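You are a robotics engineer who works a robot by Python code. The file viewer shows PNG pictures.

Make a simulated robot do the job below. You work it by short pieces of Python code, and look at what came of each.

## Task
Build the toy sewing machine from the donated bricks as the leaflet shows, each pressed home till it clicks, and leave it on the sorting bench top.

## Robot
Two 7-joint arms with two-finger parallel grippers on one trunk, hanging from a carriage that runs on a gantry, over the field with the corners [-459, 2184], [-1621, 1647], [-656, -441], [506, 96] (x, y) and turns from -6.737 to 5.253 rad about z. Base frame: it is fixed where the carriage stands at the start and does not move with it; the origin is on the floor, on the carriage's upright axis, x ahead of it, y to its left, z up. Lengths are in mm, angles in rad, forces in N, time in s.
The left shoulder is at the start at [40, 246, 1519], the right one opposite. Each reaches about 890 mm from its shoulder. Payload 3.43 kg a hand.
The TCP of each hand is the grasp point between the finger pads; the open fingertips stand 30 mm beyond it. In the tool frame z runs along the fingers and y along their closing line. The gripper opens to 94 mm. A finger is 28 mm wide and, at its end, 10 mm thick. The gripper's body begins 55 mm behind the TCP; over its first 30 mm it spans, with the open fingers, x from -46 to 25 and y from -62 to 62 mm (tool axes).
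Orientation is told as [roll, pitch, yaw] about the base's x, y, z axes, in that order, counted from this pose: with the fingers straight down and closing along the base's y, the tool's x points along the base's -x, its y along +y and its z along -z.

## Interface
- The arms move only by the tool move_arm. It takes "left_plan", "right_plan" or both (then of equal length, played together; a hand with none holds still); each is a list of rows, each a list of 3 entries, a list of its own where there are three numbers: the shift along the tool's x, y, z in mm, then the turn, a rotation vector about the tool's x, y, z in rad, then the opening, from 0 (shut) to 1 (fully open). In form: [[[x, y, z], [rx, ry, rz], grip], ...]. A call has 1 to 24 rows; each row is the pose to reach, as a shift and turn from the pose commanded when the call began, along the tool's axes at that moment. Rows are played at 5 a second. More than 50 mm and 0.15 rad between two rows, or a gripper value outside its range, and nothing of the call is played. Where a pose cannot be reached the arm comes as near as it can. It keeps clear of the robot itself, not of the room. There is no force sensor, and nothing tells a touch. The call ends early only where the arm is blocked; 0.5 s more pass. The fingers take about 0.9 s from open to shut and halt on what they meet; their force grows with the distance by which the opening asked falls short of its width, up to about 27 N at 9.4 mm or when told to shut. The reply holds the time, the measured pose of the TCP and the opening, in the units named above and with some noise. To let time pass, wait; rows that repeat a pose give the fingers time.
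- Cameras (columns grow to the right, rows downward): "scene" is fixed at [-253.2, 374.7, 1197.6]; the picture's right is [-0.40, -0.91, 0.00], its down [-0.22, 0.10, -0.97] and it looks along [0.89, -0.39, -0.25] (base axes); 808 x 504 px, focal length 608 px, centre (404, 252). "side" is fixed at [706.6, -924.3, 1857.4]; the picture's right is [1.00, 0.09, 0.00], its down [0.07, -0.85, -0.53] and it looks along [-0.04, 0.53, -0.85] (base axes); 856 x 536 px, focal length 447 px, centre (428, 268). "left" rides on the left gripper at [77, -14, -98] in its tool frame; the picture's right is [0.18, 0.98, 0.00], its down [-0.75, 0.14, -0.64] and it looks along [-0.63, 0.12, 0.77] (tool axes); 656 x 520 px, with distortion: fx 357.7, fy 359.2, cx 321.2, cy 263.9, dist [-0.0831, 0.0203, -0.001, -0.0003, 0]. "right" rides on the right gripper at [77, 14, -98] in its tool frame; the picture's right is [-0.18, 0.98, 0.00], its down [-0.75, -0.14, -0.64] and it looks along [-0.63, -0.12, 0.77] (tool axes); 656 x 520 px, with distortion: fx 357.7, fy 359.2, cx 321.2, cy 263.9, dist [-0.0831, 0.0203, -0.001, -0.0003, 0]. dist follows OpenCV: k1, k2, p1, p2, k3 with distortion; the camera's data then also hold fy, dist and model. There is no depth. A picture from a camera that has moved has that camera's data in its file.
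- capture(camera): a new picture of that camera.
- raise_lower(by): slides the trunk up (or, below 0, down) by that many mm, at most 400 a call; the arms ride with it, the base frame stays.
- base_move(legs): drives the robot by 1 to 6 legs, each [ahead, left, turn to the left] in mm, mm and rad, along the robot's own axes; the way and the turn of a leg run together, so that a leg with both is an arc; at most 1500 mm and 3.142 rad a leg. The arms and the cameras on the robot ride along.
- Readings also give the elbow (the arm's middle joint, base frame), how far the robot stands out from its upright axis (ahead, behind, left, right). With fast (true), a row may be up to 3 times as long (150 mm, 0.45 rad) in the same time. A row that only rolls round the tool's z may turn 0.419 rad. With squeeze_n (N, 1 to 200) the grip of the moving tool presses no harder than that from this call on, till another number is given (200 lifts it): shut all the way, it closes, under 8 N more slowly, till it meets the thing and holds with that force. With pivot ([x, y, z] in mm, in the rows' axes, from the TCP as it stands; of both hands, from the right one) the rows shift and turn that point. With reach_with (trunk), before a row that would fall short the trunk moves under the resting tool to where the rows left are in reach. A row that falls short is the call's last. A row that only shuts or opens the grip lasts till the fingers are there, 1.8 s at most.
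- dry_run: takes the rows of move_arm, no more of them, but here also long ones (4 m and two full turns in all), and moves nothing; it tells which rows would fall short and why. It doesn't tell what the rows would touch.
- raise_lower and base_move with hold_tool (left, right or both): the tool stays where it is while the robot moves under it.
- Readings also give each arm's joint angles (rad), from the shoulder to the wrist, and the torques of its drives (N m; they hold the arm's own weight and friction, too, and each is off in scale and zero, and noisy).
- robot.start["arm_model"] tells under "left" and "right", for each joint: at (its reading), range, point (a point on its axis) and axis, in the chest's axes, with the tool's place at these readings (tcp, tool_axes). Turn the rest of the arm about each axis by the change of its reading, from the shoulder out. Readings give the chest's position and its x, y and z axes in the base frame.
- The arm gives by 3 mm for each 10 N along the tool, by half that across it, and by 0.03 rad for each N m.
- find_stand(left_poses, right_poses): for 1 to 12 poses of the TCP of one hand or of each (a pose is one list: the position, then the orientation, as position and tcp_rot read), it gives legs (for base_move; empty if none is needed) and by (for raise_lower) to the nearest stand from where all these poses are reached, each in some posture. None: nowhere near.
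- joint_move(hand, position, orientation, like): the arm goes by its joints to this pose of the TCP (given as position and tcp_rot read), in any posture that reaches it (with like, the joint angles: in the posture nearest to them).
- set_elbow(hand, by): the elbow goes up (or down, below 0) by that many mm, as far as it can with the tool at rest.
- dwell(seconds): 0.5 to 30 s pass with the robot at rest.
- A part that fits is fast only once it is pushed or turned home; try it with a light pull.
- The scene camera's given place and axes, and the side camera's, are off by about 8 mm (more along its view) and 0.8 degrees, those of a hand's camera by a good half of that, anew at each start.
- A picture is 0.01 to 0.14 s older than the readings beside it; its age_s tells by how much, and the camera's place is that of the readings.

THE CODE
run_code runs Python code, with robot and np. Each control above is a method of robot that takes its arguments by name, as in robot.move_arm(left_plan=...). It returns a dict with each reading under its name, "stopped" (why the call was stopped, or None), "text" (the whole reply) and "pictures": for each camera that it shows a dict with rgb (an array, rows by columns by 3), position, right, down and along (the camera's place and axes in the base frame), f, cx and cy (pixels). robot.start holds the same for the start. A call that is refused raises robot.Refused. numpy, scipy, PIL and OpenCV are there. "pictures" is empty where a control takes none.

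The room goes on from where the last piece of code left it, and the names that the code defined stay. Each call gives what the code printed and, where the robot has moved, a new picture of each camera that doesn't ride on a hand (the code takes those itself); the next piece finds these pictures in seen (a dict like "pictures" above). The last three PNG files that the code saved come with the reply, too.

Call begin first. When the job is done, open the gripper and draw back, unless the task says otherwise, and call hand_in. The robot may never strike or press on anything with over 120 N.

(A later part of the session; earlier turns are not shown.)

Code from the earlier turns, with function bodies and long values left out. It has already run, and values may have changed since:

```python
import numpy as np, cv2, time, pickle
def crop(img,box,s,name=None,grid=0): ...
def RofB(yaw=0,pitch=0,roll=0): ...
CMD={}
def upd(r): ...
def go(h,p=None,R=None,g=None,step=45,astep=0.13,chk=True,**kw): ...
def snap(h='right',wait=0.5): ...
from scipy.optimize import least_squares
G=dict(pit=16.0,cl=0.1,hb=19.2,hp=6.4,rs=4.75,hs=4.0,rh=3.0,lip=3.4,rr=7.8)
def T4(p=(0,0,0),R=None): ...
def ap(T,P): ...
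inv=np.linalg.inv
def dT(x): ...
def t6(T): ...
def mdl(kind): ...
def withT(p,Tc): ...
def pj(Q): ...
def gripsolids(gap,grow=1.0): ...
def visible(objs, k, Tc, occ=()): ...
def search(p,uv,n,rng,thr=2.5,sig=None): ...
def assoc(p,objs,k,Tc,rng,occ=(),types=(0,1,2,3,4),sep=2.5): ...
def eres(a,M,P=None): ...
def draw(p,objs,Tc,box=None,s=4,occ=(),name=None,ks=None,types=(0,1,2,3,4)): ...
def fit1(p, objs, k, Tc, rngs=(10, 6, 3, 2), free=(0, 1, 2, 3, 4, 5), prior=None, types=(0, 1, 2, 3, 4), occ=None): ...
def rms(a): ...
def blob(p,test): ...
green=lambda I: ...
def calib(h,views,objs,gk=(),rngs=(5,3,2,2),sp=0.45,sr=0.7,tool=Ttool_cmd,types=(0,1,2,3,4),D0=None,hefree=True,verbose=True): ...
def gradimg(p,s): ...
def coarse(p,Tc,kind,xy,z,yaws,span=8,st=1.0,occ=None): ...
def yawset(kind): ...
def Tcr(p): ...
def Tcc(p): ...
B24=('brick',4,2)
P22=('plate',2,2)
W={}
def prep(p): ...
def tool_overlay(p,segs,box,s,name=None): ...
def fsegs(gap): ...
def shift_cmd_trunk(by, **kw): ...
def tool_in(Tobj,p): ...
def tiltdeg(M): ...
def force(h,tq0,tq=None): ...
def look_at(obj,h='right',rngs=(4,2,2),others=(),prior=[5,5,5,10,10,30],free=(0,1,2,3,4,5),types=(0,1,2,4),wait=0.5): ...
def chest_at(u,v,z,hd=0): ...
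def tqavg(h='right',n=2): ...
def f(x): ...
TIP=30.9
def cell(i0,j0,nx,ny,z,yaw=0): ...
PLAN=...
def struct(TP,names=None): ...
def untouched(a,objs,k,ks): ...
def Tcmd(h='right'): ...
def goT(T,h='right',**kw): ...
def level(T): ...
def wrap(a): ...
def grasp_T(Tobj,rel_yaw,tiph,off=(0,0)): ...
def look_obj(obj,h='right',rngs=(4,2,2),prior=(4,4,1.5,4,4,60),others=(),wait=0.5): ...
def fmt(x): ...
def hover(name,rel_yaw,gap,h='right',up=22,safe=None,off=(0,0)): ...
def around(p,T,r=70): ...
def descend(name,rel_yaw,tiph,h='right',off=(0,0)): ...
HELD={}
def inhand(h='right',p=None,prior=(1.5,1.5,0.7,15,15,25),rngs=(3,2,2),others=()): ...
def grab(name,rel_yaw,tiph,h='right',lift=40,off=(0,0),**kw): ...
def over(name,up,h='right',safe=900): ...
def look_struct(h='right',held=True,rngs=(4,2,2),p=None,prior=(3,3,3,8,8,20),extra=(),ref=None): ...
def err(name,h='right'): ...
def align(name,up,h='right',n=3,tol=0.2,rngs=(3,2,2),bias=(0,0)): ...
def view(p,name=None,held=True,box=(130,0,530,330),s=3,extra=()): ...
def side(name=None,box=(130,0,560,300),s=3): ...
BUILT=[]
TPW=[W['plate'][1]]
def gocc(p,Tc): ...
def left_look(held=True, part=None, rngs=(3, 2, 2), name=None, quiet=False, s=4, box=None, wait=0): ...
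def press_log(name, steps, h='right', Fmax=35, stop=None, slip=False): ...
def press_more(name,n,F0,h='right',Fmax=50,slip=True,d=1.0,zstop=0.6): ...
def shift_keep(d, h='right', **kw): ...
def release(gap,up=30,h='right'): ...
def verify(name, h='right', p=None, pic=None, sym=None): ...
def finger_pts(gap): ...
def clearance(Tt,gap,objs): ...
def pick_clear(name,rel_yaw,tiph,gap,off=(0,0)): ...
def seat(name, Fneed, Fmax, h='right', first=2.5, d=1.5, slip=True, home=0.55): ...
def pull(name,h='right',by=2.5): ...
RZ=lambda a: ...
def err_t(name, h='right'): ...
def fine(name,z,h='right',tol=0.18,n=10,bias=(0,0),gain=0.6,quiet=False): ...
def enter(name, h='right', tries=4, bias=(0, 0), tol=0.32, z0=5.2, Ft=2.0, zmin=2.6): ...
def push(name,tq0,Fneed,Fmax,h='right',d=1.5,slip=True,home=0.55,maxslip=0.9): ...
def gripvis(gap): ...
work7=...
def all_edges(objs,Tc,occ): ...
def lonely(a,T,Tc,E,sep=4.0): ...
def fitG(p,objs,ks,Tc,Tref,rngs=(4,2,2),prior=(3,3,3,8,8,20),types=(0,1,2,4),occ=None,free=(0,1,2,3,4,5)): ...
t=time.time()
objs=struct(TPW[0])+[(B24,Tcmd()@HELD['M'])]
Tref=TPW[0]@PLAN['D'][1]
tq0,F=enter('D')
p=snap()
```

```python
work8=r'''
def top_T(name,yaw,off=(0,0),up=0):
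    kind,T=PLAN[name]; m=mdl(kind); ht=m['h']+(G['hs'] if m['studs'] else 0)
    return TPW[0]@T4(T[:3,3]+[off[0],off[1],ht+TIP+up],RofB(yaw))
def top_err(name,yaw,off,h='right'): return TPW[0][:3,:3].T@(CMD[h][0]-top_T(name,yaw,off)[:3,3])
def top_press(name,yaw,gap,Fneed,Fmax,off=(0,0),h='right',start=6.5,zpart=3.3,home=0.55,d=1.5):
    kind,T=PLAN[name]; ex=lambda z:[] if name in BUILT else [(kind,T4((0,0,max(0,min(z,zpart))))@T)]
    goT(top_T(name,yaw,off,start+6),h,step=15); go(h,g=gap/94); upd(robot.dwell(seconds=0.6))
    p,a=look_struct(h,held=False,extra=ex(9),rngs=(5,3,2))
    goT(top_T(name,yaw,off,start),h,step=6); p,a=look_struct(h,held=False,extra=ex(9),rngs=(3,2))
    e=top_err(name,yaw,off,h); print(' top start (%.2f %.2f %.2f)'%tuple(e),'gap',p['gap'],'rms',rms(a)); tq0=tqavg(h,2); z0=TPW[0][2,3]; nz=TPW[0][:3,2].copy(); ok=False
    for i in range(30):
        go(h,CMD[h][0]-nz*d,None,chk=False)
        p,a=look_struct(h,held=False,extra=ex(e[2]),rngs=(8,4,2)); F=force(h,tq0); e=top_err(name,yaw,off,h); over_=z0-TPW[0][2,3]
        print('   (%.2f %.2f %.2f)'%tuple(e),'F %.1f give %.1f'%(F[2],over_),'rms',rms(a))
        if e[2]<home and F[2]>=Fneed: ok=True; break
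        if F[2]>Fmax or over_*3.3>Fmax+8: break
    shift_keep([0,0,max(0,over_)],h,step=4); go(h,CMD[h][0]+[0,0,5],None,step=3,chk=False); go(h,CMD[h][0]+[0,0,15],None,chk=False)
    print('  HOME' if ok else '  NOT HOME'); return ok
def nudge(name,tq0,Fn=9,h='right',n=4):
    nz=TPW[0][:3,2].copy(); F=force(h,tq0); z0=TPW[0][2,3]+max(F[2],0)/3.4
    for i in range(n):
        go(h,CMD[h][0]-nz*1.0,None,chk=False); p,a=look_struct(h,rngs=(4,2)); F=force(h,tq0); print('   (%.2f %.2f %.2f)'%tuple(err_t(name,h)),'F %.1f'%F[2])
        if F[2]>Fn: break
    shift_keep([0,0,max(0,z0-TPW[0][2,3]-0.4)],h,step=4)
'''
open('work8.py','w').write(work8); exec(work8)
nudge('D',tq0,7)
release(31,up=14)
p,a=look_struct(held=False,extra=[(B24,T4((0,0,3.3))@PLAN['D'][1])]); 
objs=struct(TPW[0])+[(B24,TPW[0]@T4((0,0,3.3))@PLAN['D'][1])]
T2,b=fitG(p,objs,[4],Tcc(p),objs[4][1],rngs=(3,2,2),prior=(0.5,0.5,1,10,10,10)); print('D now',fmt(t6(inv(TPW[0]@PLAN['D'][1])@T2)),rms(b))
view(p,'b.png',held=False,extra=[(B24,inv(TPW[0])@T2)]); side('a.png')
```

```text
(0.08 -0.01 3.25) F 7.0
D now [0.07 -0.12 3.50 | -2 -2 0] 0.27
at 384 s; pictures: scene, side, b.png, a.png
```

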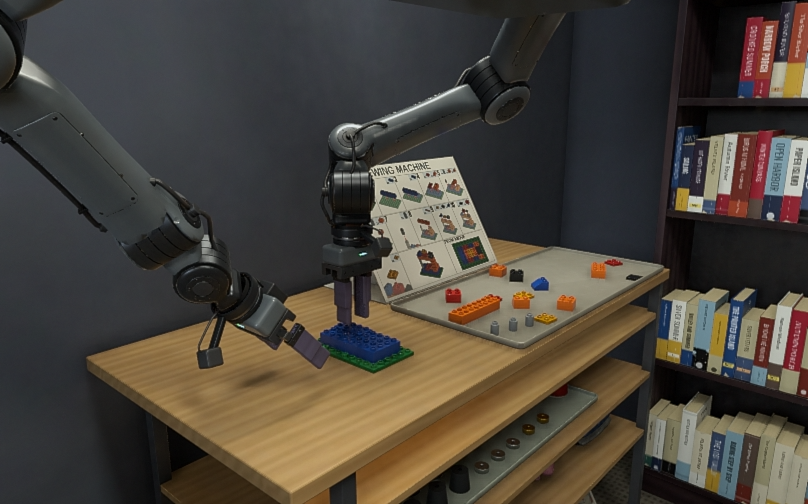

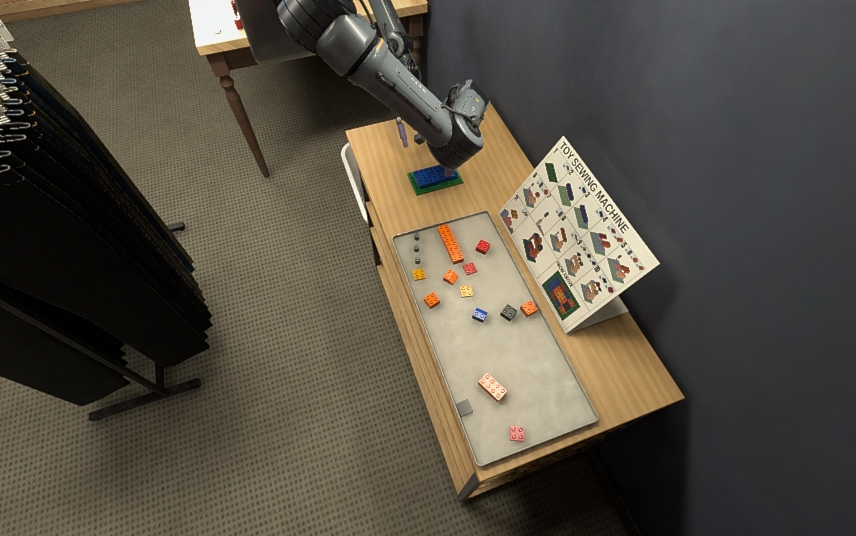

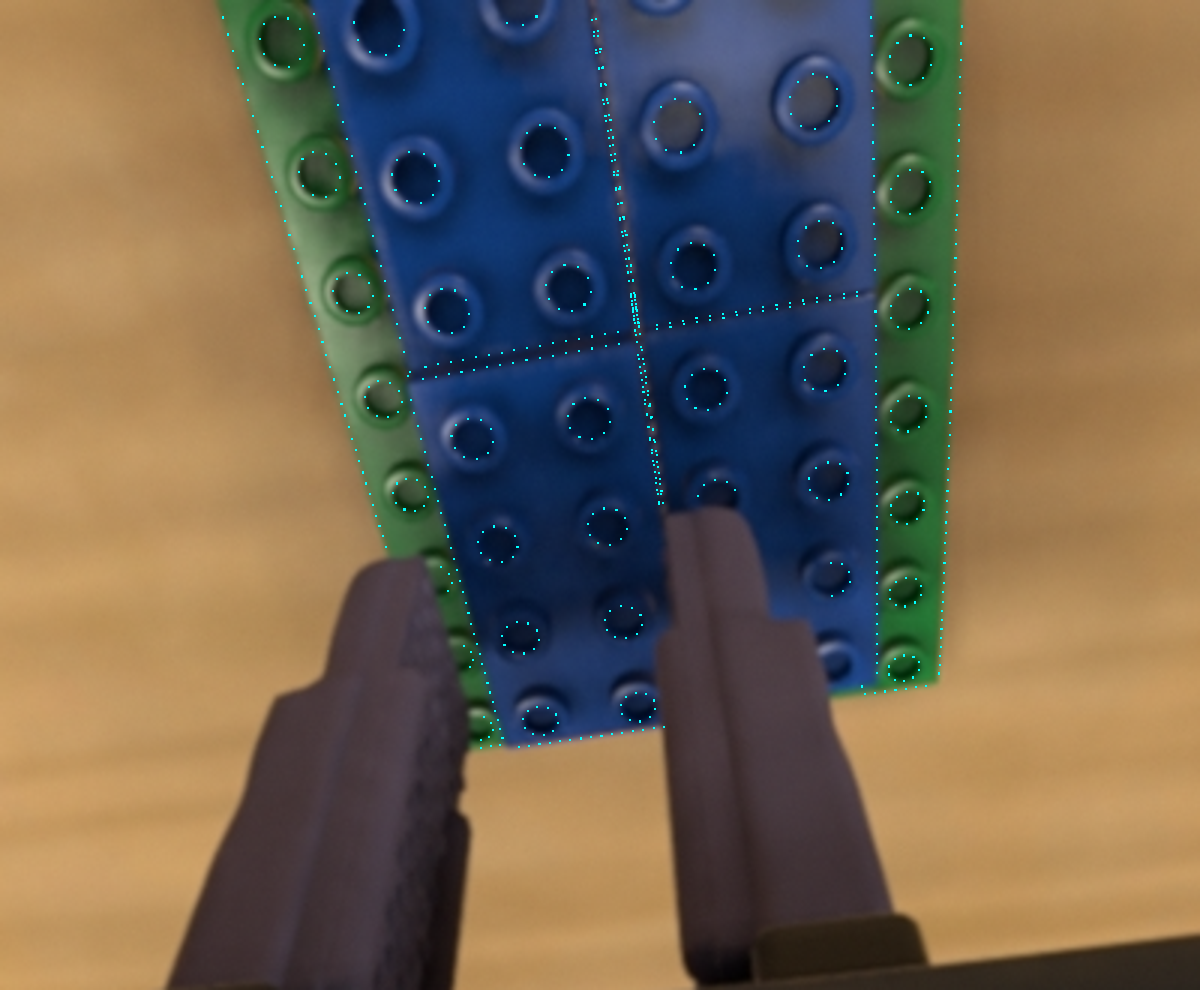

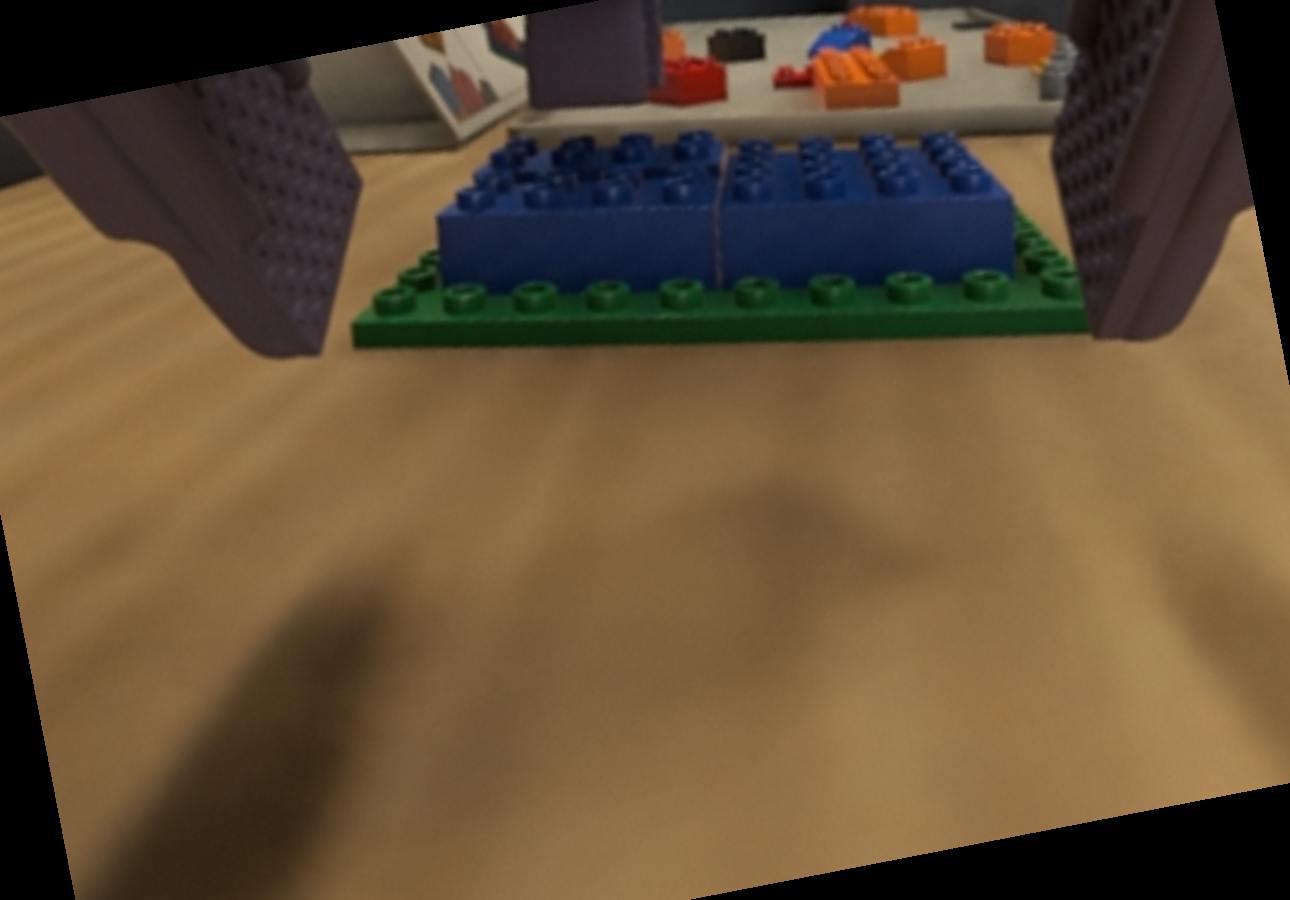

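```python
ok=top_press('D',0,5,38,50)
go('right',g=50/94); robot.dwell(seconds=0.6)
if ok: BUILT.append('D')
p=verify('D',pic='b.png'); pl,o=left_look(held=False,name='a.png',s=5,rngs=(4,3,2))
```

```text
top start (0.04 -0.41 6.06) gap 4.9 rms 0.47
   (-0.01 -0.46 4.99) F -0.4 give 0.5 rms 0.48
   (0.21 -0.51 3.52) F 1.5 give 0.5 rms 0.47
   (0.25 -0.48 3.41) F 6.7 give 2.0 rms 0.47
   (0.23 -0.44 3.44) F 10.5 give 3.5 rms 0.48
   (0.28 -0.46 3.22) F 16.7 give 4.8 rms 0.47
   (0.33 -0.46 3.10) F 20.6 give 6.2 rms 0.47
   (0.32 -0.36 2.95) F 24.3 give 7.5 rms 0.47
   (0.28 -0.44 1.37) F 24.0 give 7.4 rms 0.5
   (0.20 -0.49 0.32) F 26.2 give 7.9 rms 0.49
   (0.23 -0.50 0.22) F 31.4 give 9.3 rms 0.48
   (0.22 -0.39 0.26) F 34.6 give 10.8 rms 0.48
   (0.22 -0.35 0.24) F 41.4 give 12.3 rms 0.5
  HOME
verify D [0.01 0.02 -0.28 | -3 9 3] rms 0.32 177 | rest 0.44 435 plate at [ 620.97 -209.12  779.52] -0.001
at 404 s; pictures: scene, side, b.png, a.png
```

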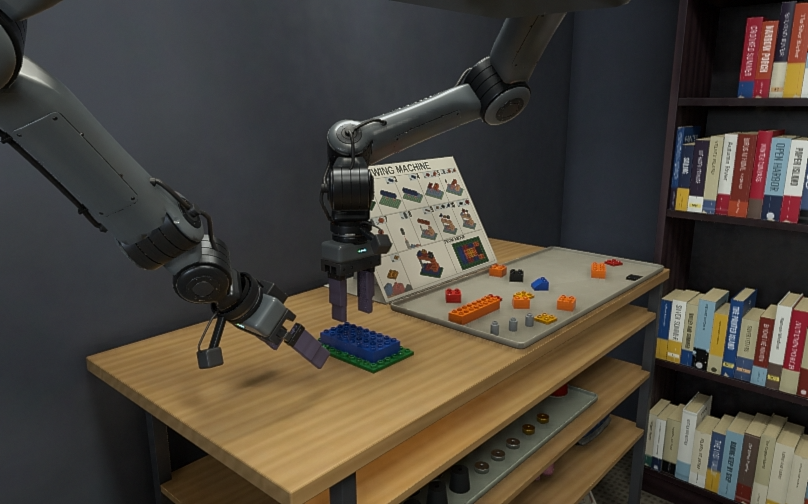

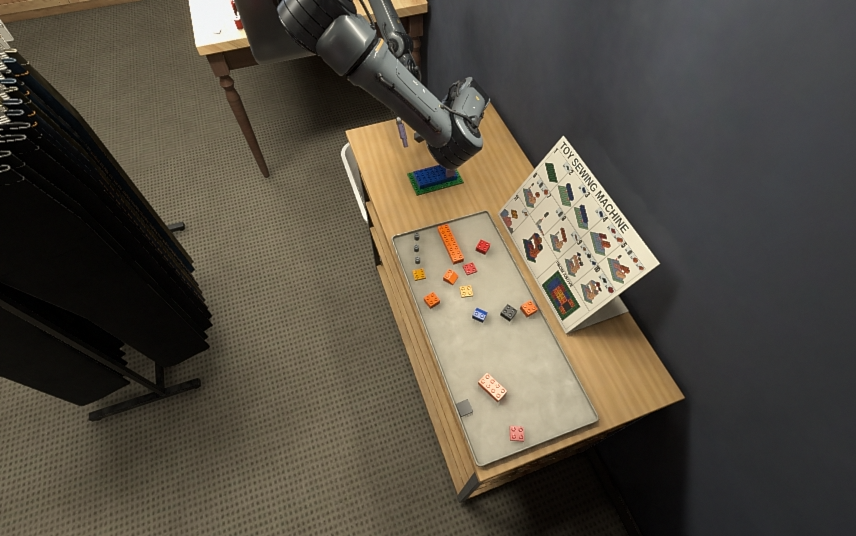

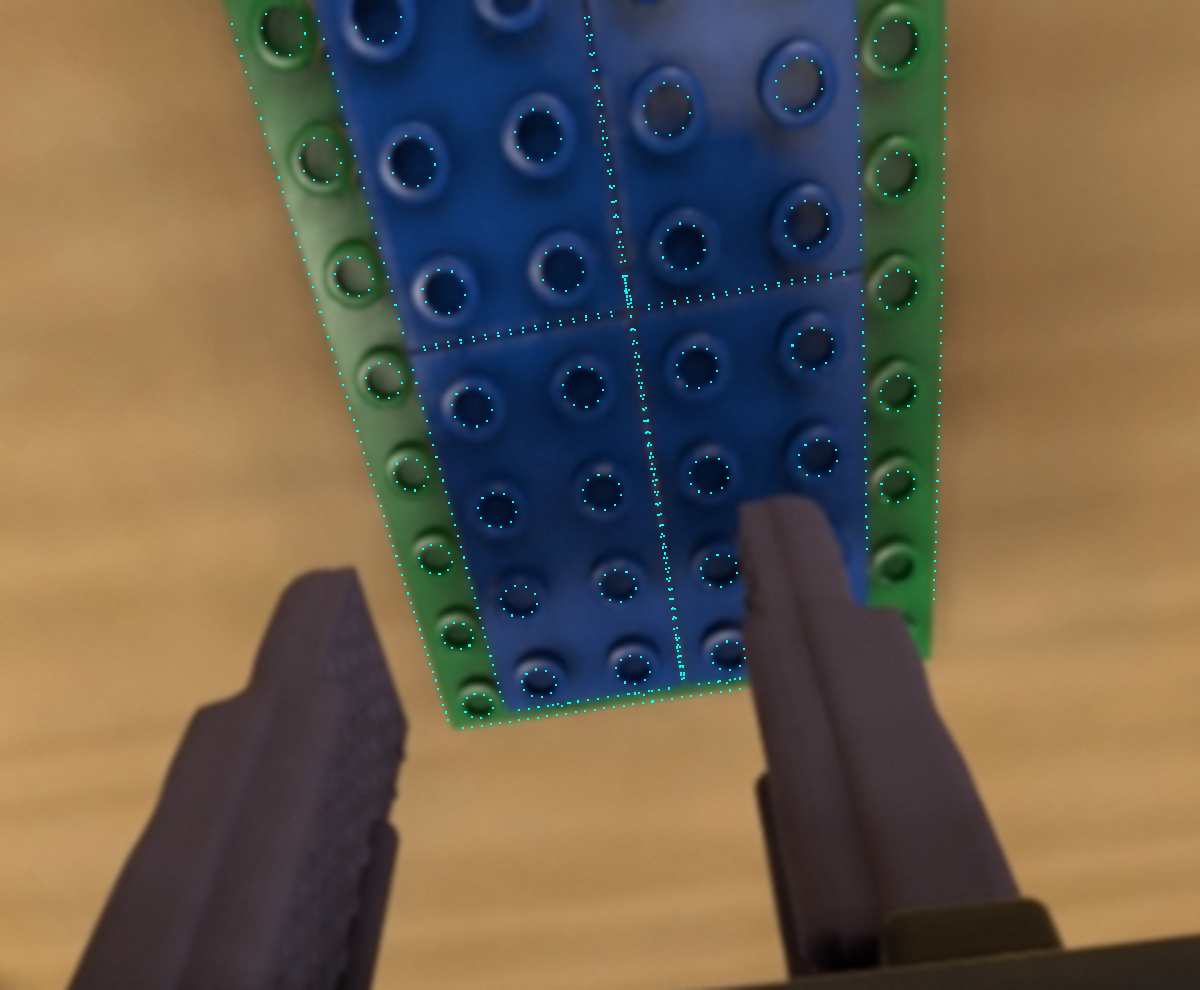

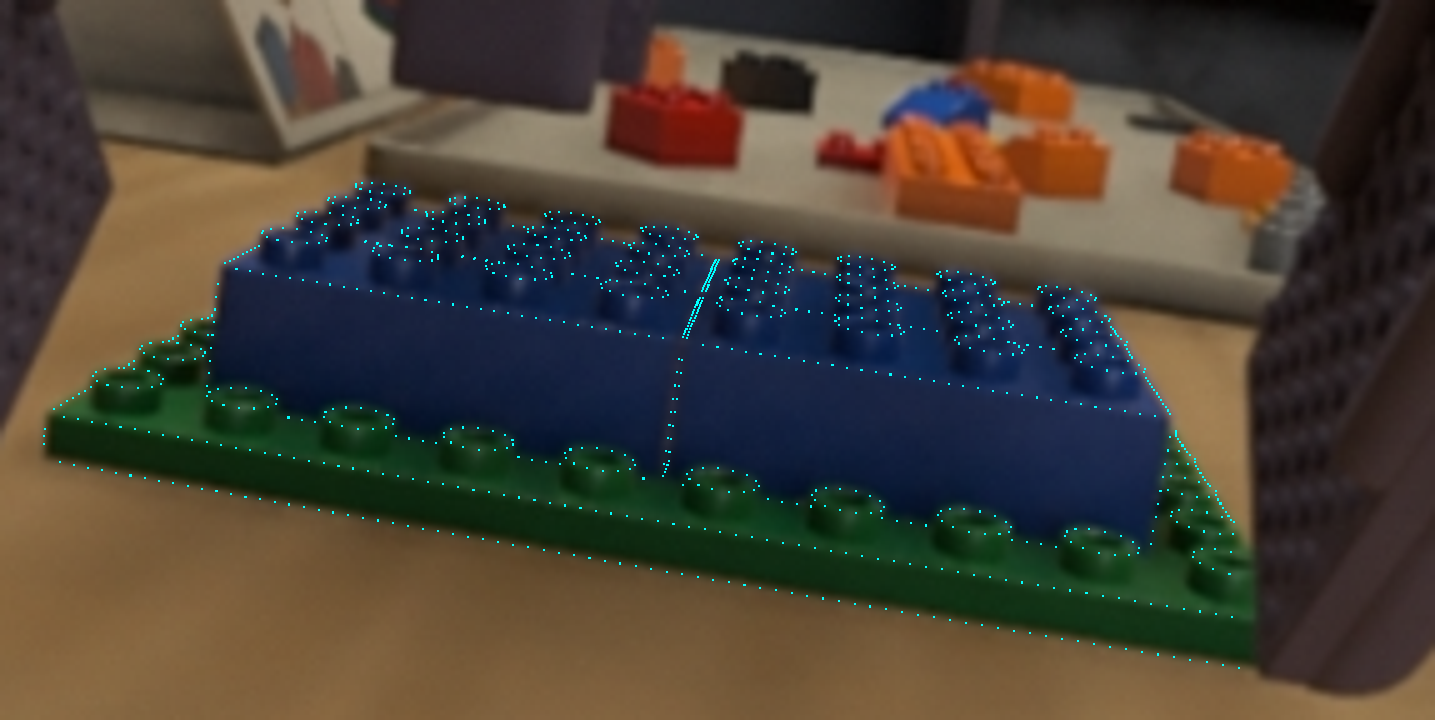

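```python
for ry in (0,np.pi/2): print(ry,pick_clear('redA',ry,7,36))
def fix_z(name,ry,tiph,off=(0,0),tol=0.25):
    kind=W[name][0]
    for i in range(3):
        e=t6(inv(grasp_T(level(W[name][1]),ry,tiph,off))@Tcmd())
        if abs(e[2])<tol and abs(e[0])<0.8 and abs(e[1])<0.8: break
        go('right',CMD['right'][0]-CMD['right'][1]@(e[:3]*[0.6,0.6,1]),chk=False); p,T,a=look_obj(W[name],rngs=(3,2,2),prior=(2,2,1.0,4,4,30)); W[name]=(kind,T)
        print(' at grasp',fmt(t6(inv(grasp_T(level(T),ry,tiph,off))@Tcmd())),rms(a))
def closeup(p,obj,name,r=80,s=5): return draw(p,[obj],Tcc(p),box=around(p,obj[1],r),s=s,occ=gocc(p,Tcc(p)),name=name,types=(0,1,2,4) if obj[0][0]!='round' else (0,1,2,3,4))
p=hover('redA',np.pi/2,38)
p=descend('redA',np.pi/2,7.0); fix_z('redA',np.pi/2,7.0); p=snap(); closeup(p,W['redA'],'a.png')
p=grab('redA',np.pi/2,7.0,lift=30); closeup(p,(P22,Tcmd()@HELD['M']),'b.png')
```

```text
0 (0.03, [(1.4, 'or28'), (24.3, 'yelB'), (26.6, 'orS')])
1.5707963267948966 (1.6, [(10.2, 'orS'), (15.7, 'or28'), (30.0, 'redB')])
hover redA [ 593.91 -563.53  783.61] 0.029 moved [1.10 0.17 0.31 | -5 1 -1] rms 0.26 114
at grasp: tool off by [0.32 -0.44 -0.43 | 0 0 -5] rms 0.24 108
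 at grasp [-0.44 0.28 0.54 | 0 0 -7] 0.25
 at grasp [0.03 0.25 -0.53 | 0 0 -5] 0.25
 at grasp [0.03 0.34 -0.59 | 0 0 -7] 0.25
in hand vs ideal [0.06 0.28 -0.35 | 5 2 -4] rms 0.29 66 gap 24.6
at 418 s; pictures: scene, side, a.png, b.png
```

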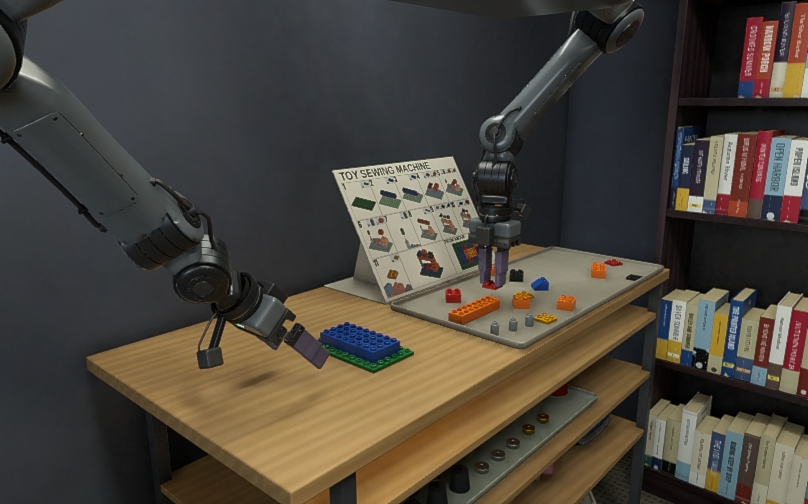

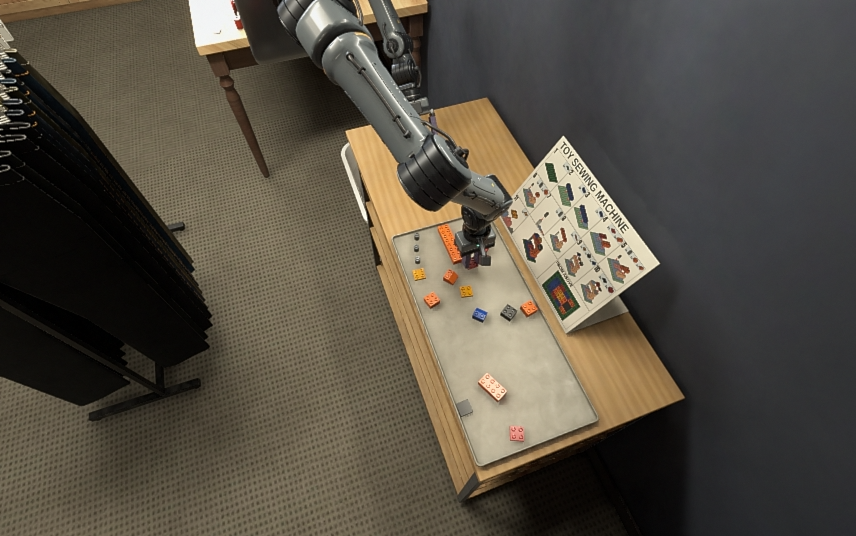

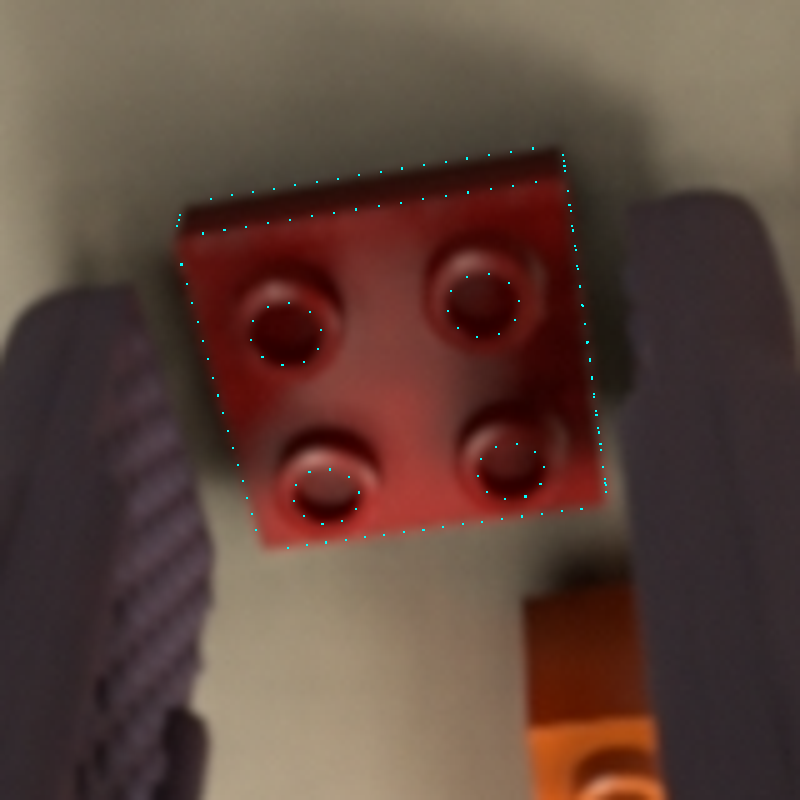

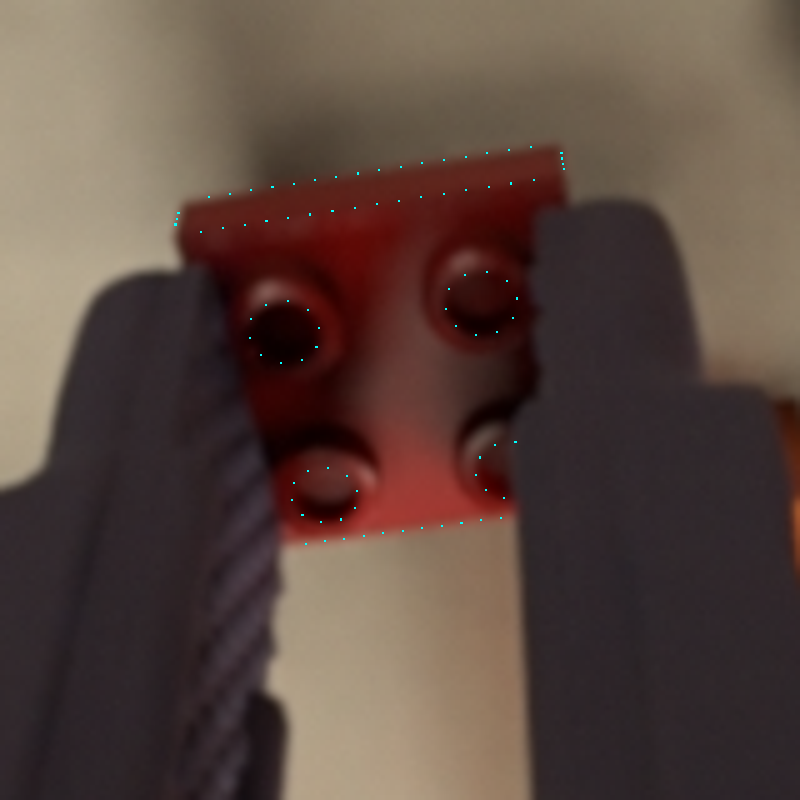

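```python
W.pop('redA')
over('r1',20)
p=align('r1',8,rngs=(6,3,2),n=1)
p=fine('r1',7,tol=0.4,n=3)
view(p,'b.png'); pl,o=left_look(name='a.png',s=5,rngs=(4,3,2))
```

```text
align [-1.38 -0.48 18.49 | 1 -13 1] rms 0.29 521
 align [0.35 0.16 8.54 | 1 -1 1] rms 0.3 508
 fine (0.15 0.09 1.54) (0.26 0.14 -0.04) | [0.41 0.31 6.96 | 2 -1 2] rms 0.3
 side view: part differs by [-0.02 0.00 1.18 | 1 4 0] rms 0.77 89 | struct rms 0.52 946
at 425 s; pictures: scene, side, b.png, a.png
```

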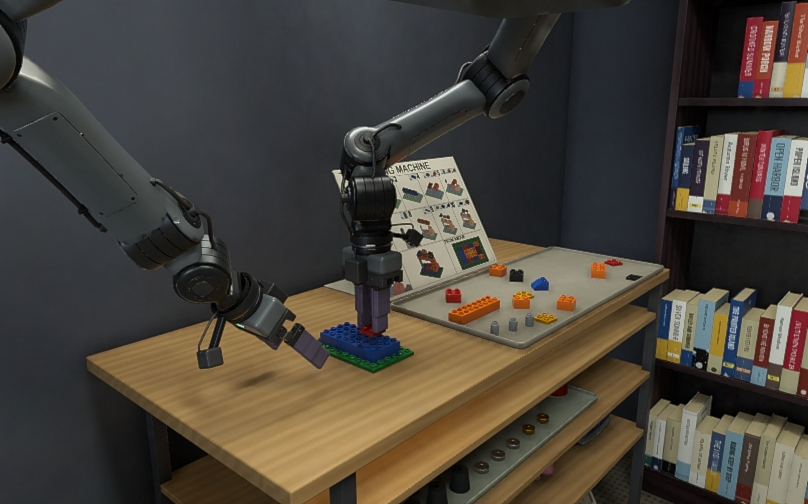

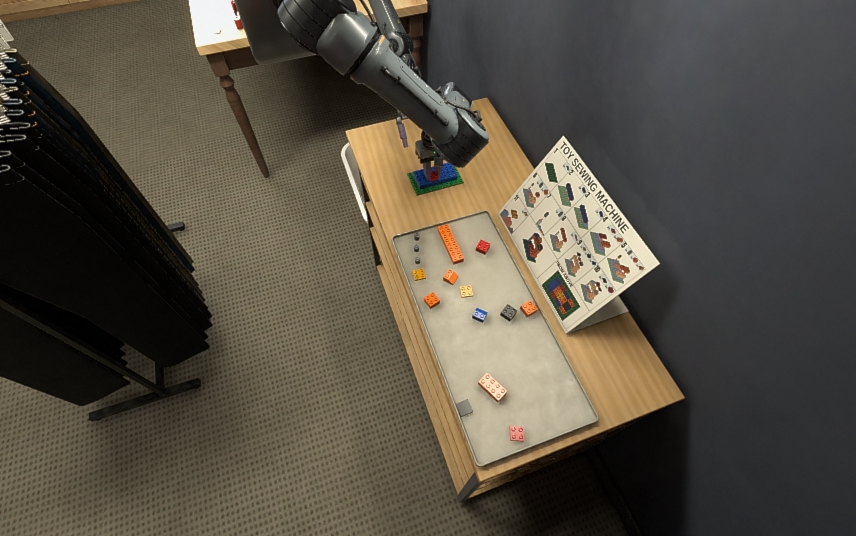

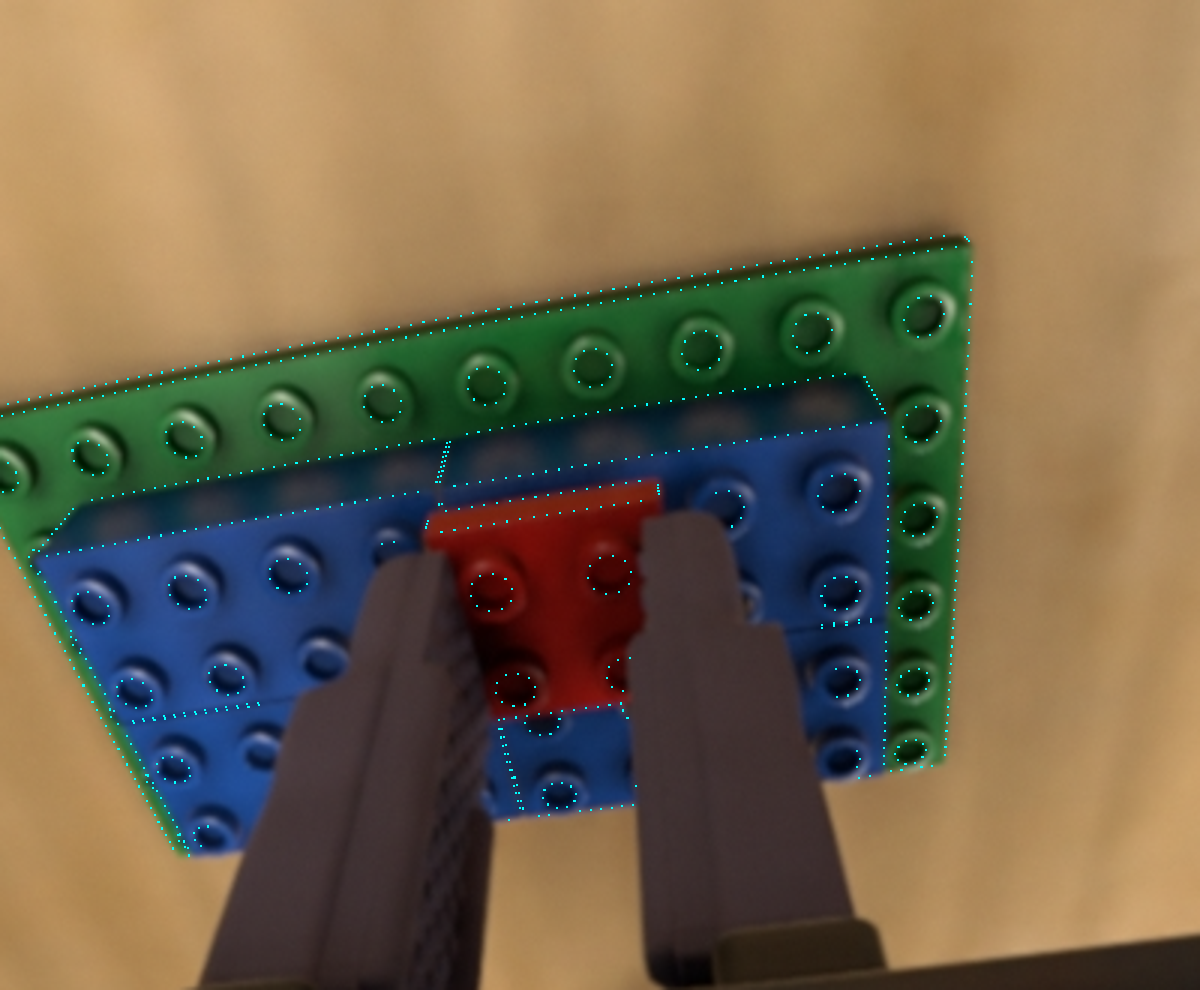

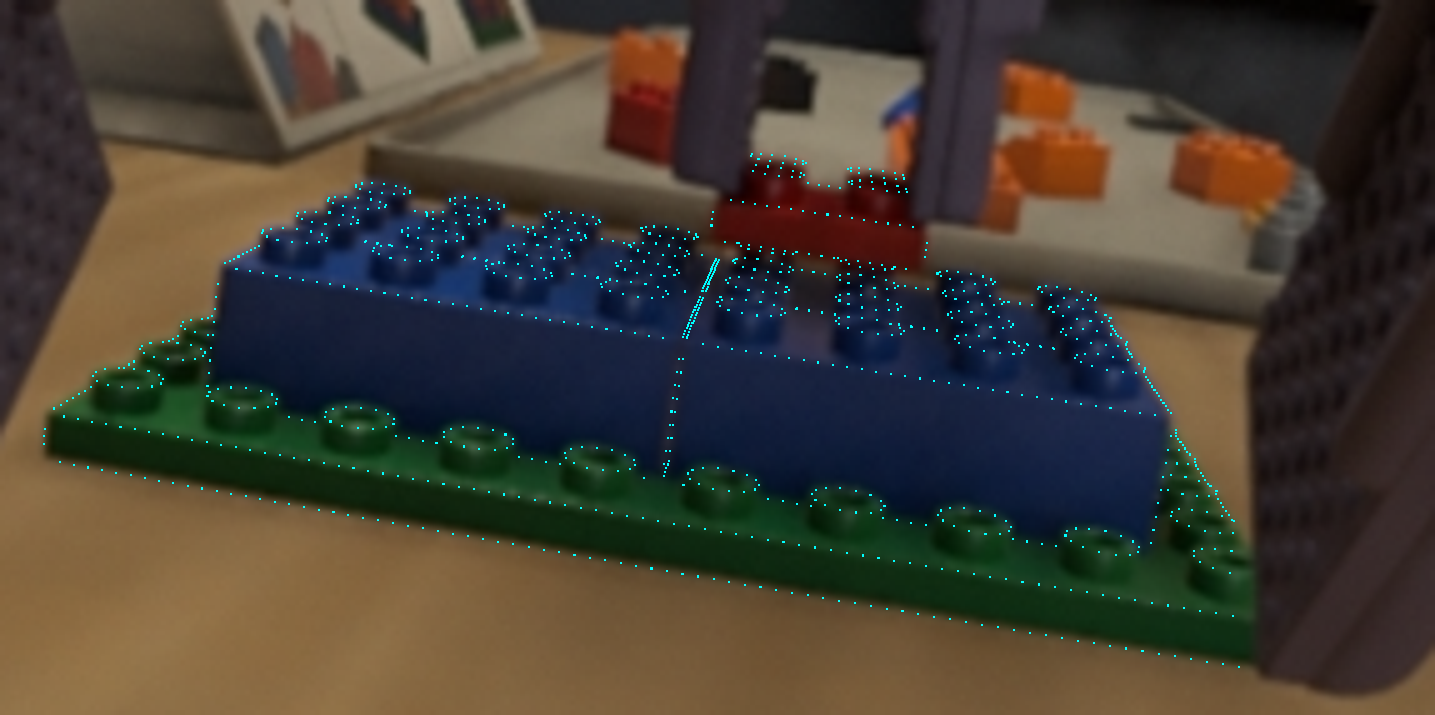

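```python
tq0,F=enter('r1',bias=(0,0.2),z0=4.8,zmin=1.5)
pl,o=left_look(rngs=(3,2))
```

```text
fine (0.32 -0.12 2.16) (0.26 -0.04 0.11) (0.33 -0.13 0.13) (-0.32 0.14 0.25) (-0.35 0.16 0.23) (-0.35 0.13 0.23) (0.40 -0.65 0.23) (0.29 -0.62 0.23) (-0.44 0.22 0.18) (-0.38 0.16 0.20) (-0.37 0.16 0.19) | [-0.22 0.53 4.99 | 2 -1 2] rms 0.3
 down (-0.36 0.17 4.99 F0.2) (0.18 0.01 3.65 F0.4) (0.22 -0.05 3.65 F0.5) (-0.04 -0.03 2.87 F1.9) (-0.01 -0.03 2.79 F4.0)
 side view: part differs by [-0.06 0.01 0.64 | -1 3 0] rms 0.83 104 | struct rms 0.53 1050
at 439 s; pictures: scene, side
```

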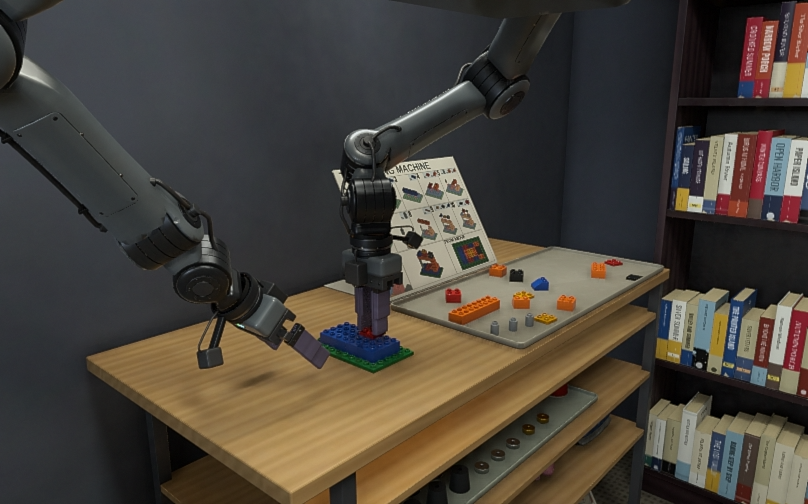

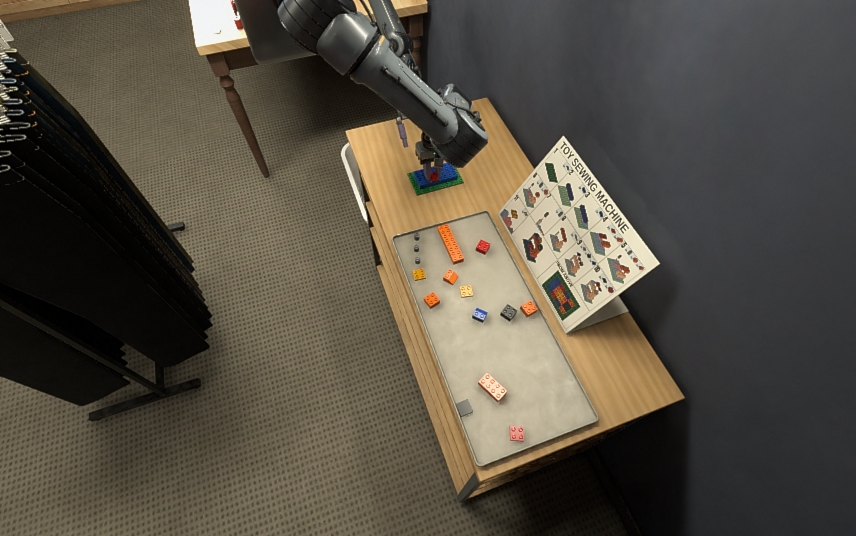

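```python
ok=push('r1',tq0,24,34,home=0.0,d=1.2)
if ok:
    pull('r1'); release(34); BUILT.append('r1'); p=verify('r1',pic='b.png')
pl,o=left_look(held=not ok,name='a.png',s=5,rngs=(4,3,2))
```

```text
(0.01 0.17 2.58) F 7.4 give 2.1 slip 0.11 rms 0.3
   (-0.02 0.17 2.35) F 10.7 give 3.1 slip 0.13 rms 0.3
   (0.02 0.17 2.02) F 14.4 give 4.0 slip 0.11 rms 0.31
   (-0.02 0.17 0.34) F 12.8 give 3.5 slip -0.03 rms 0.31
   (-0.05 0.15 -0.16) F 14.6 give 4.2 slip -0.14 rms 0.32
   (-0.06 0.17 -0.56) F 19.2 give 5.0 slip 0.01 rms 0.32
   (-0.06 0.15 -0.65) F 21.1 give 6.2 slip 0.11 rms 0.31
   (-0.06 0.16 -0.67) F 25.4 give 7.3 slip 0.13 rms 0.31
  unloaded [0.05 0.32 -0.64 | 4 -2 0] F [-0.2 -0.5  1.3] HOME
  light pull: part moved on its studs by 0.00 back at [0.05 0.32 -0.64 | 4 -2 0]
verify r1 [0.01 -0.04 -0.03 | -1 -1 2] rms 0.27 137 | rest 0.26 521 plate at [ 621.93 -208.36  779.55] -0.003
at 453 s; pictures: scene, side, b.png, a.png
```

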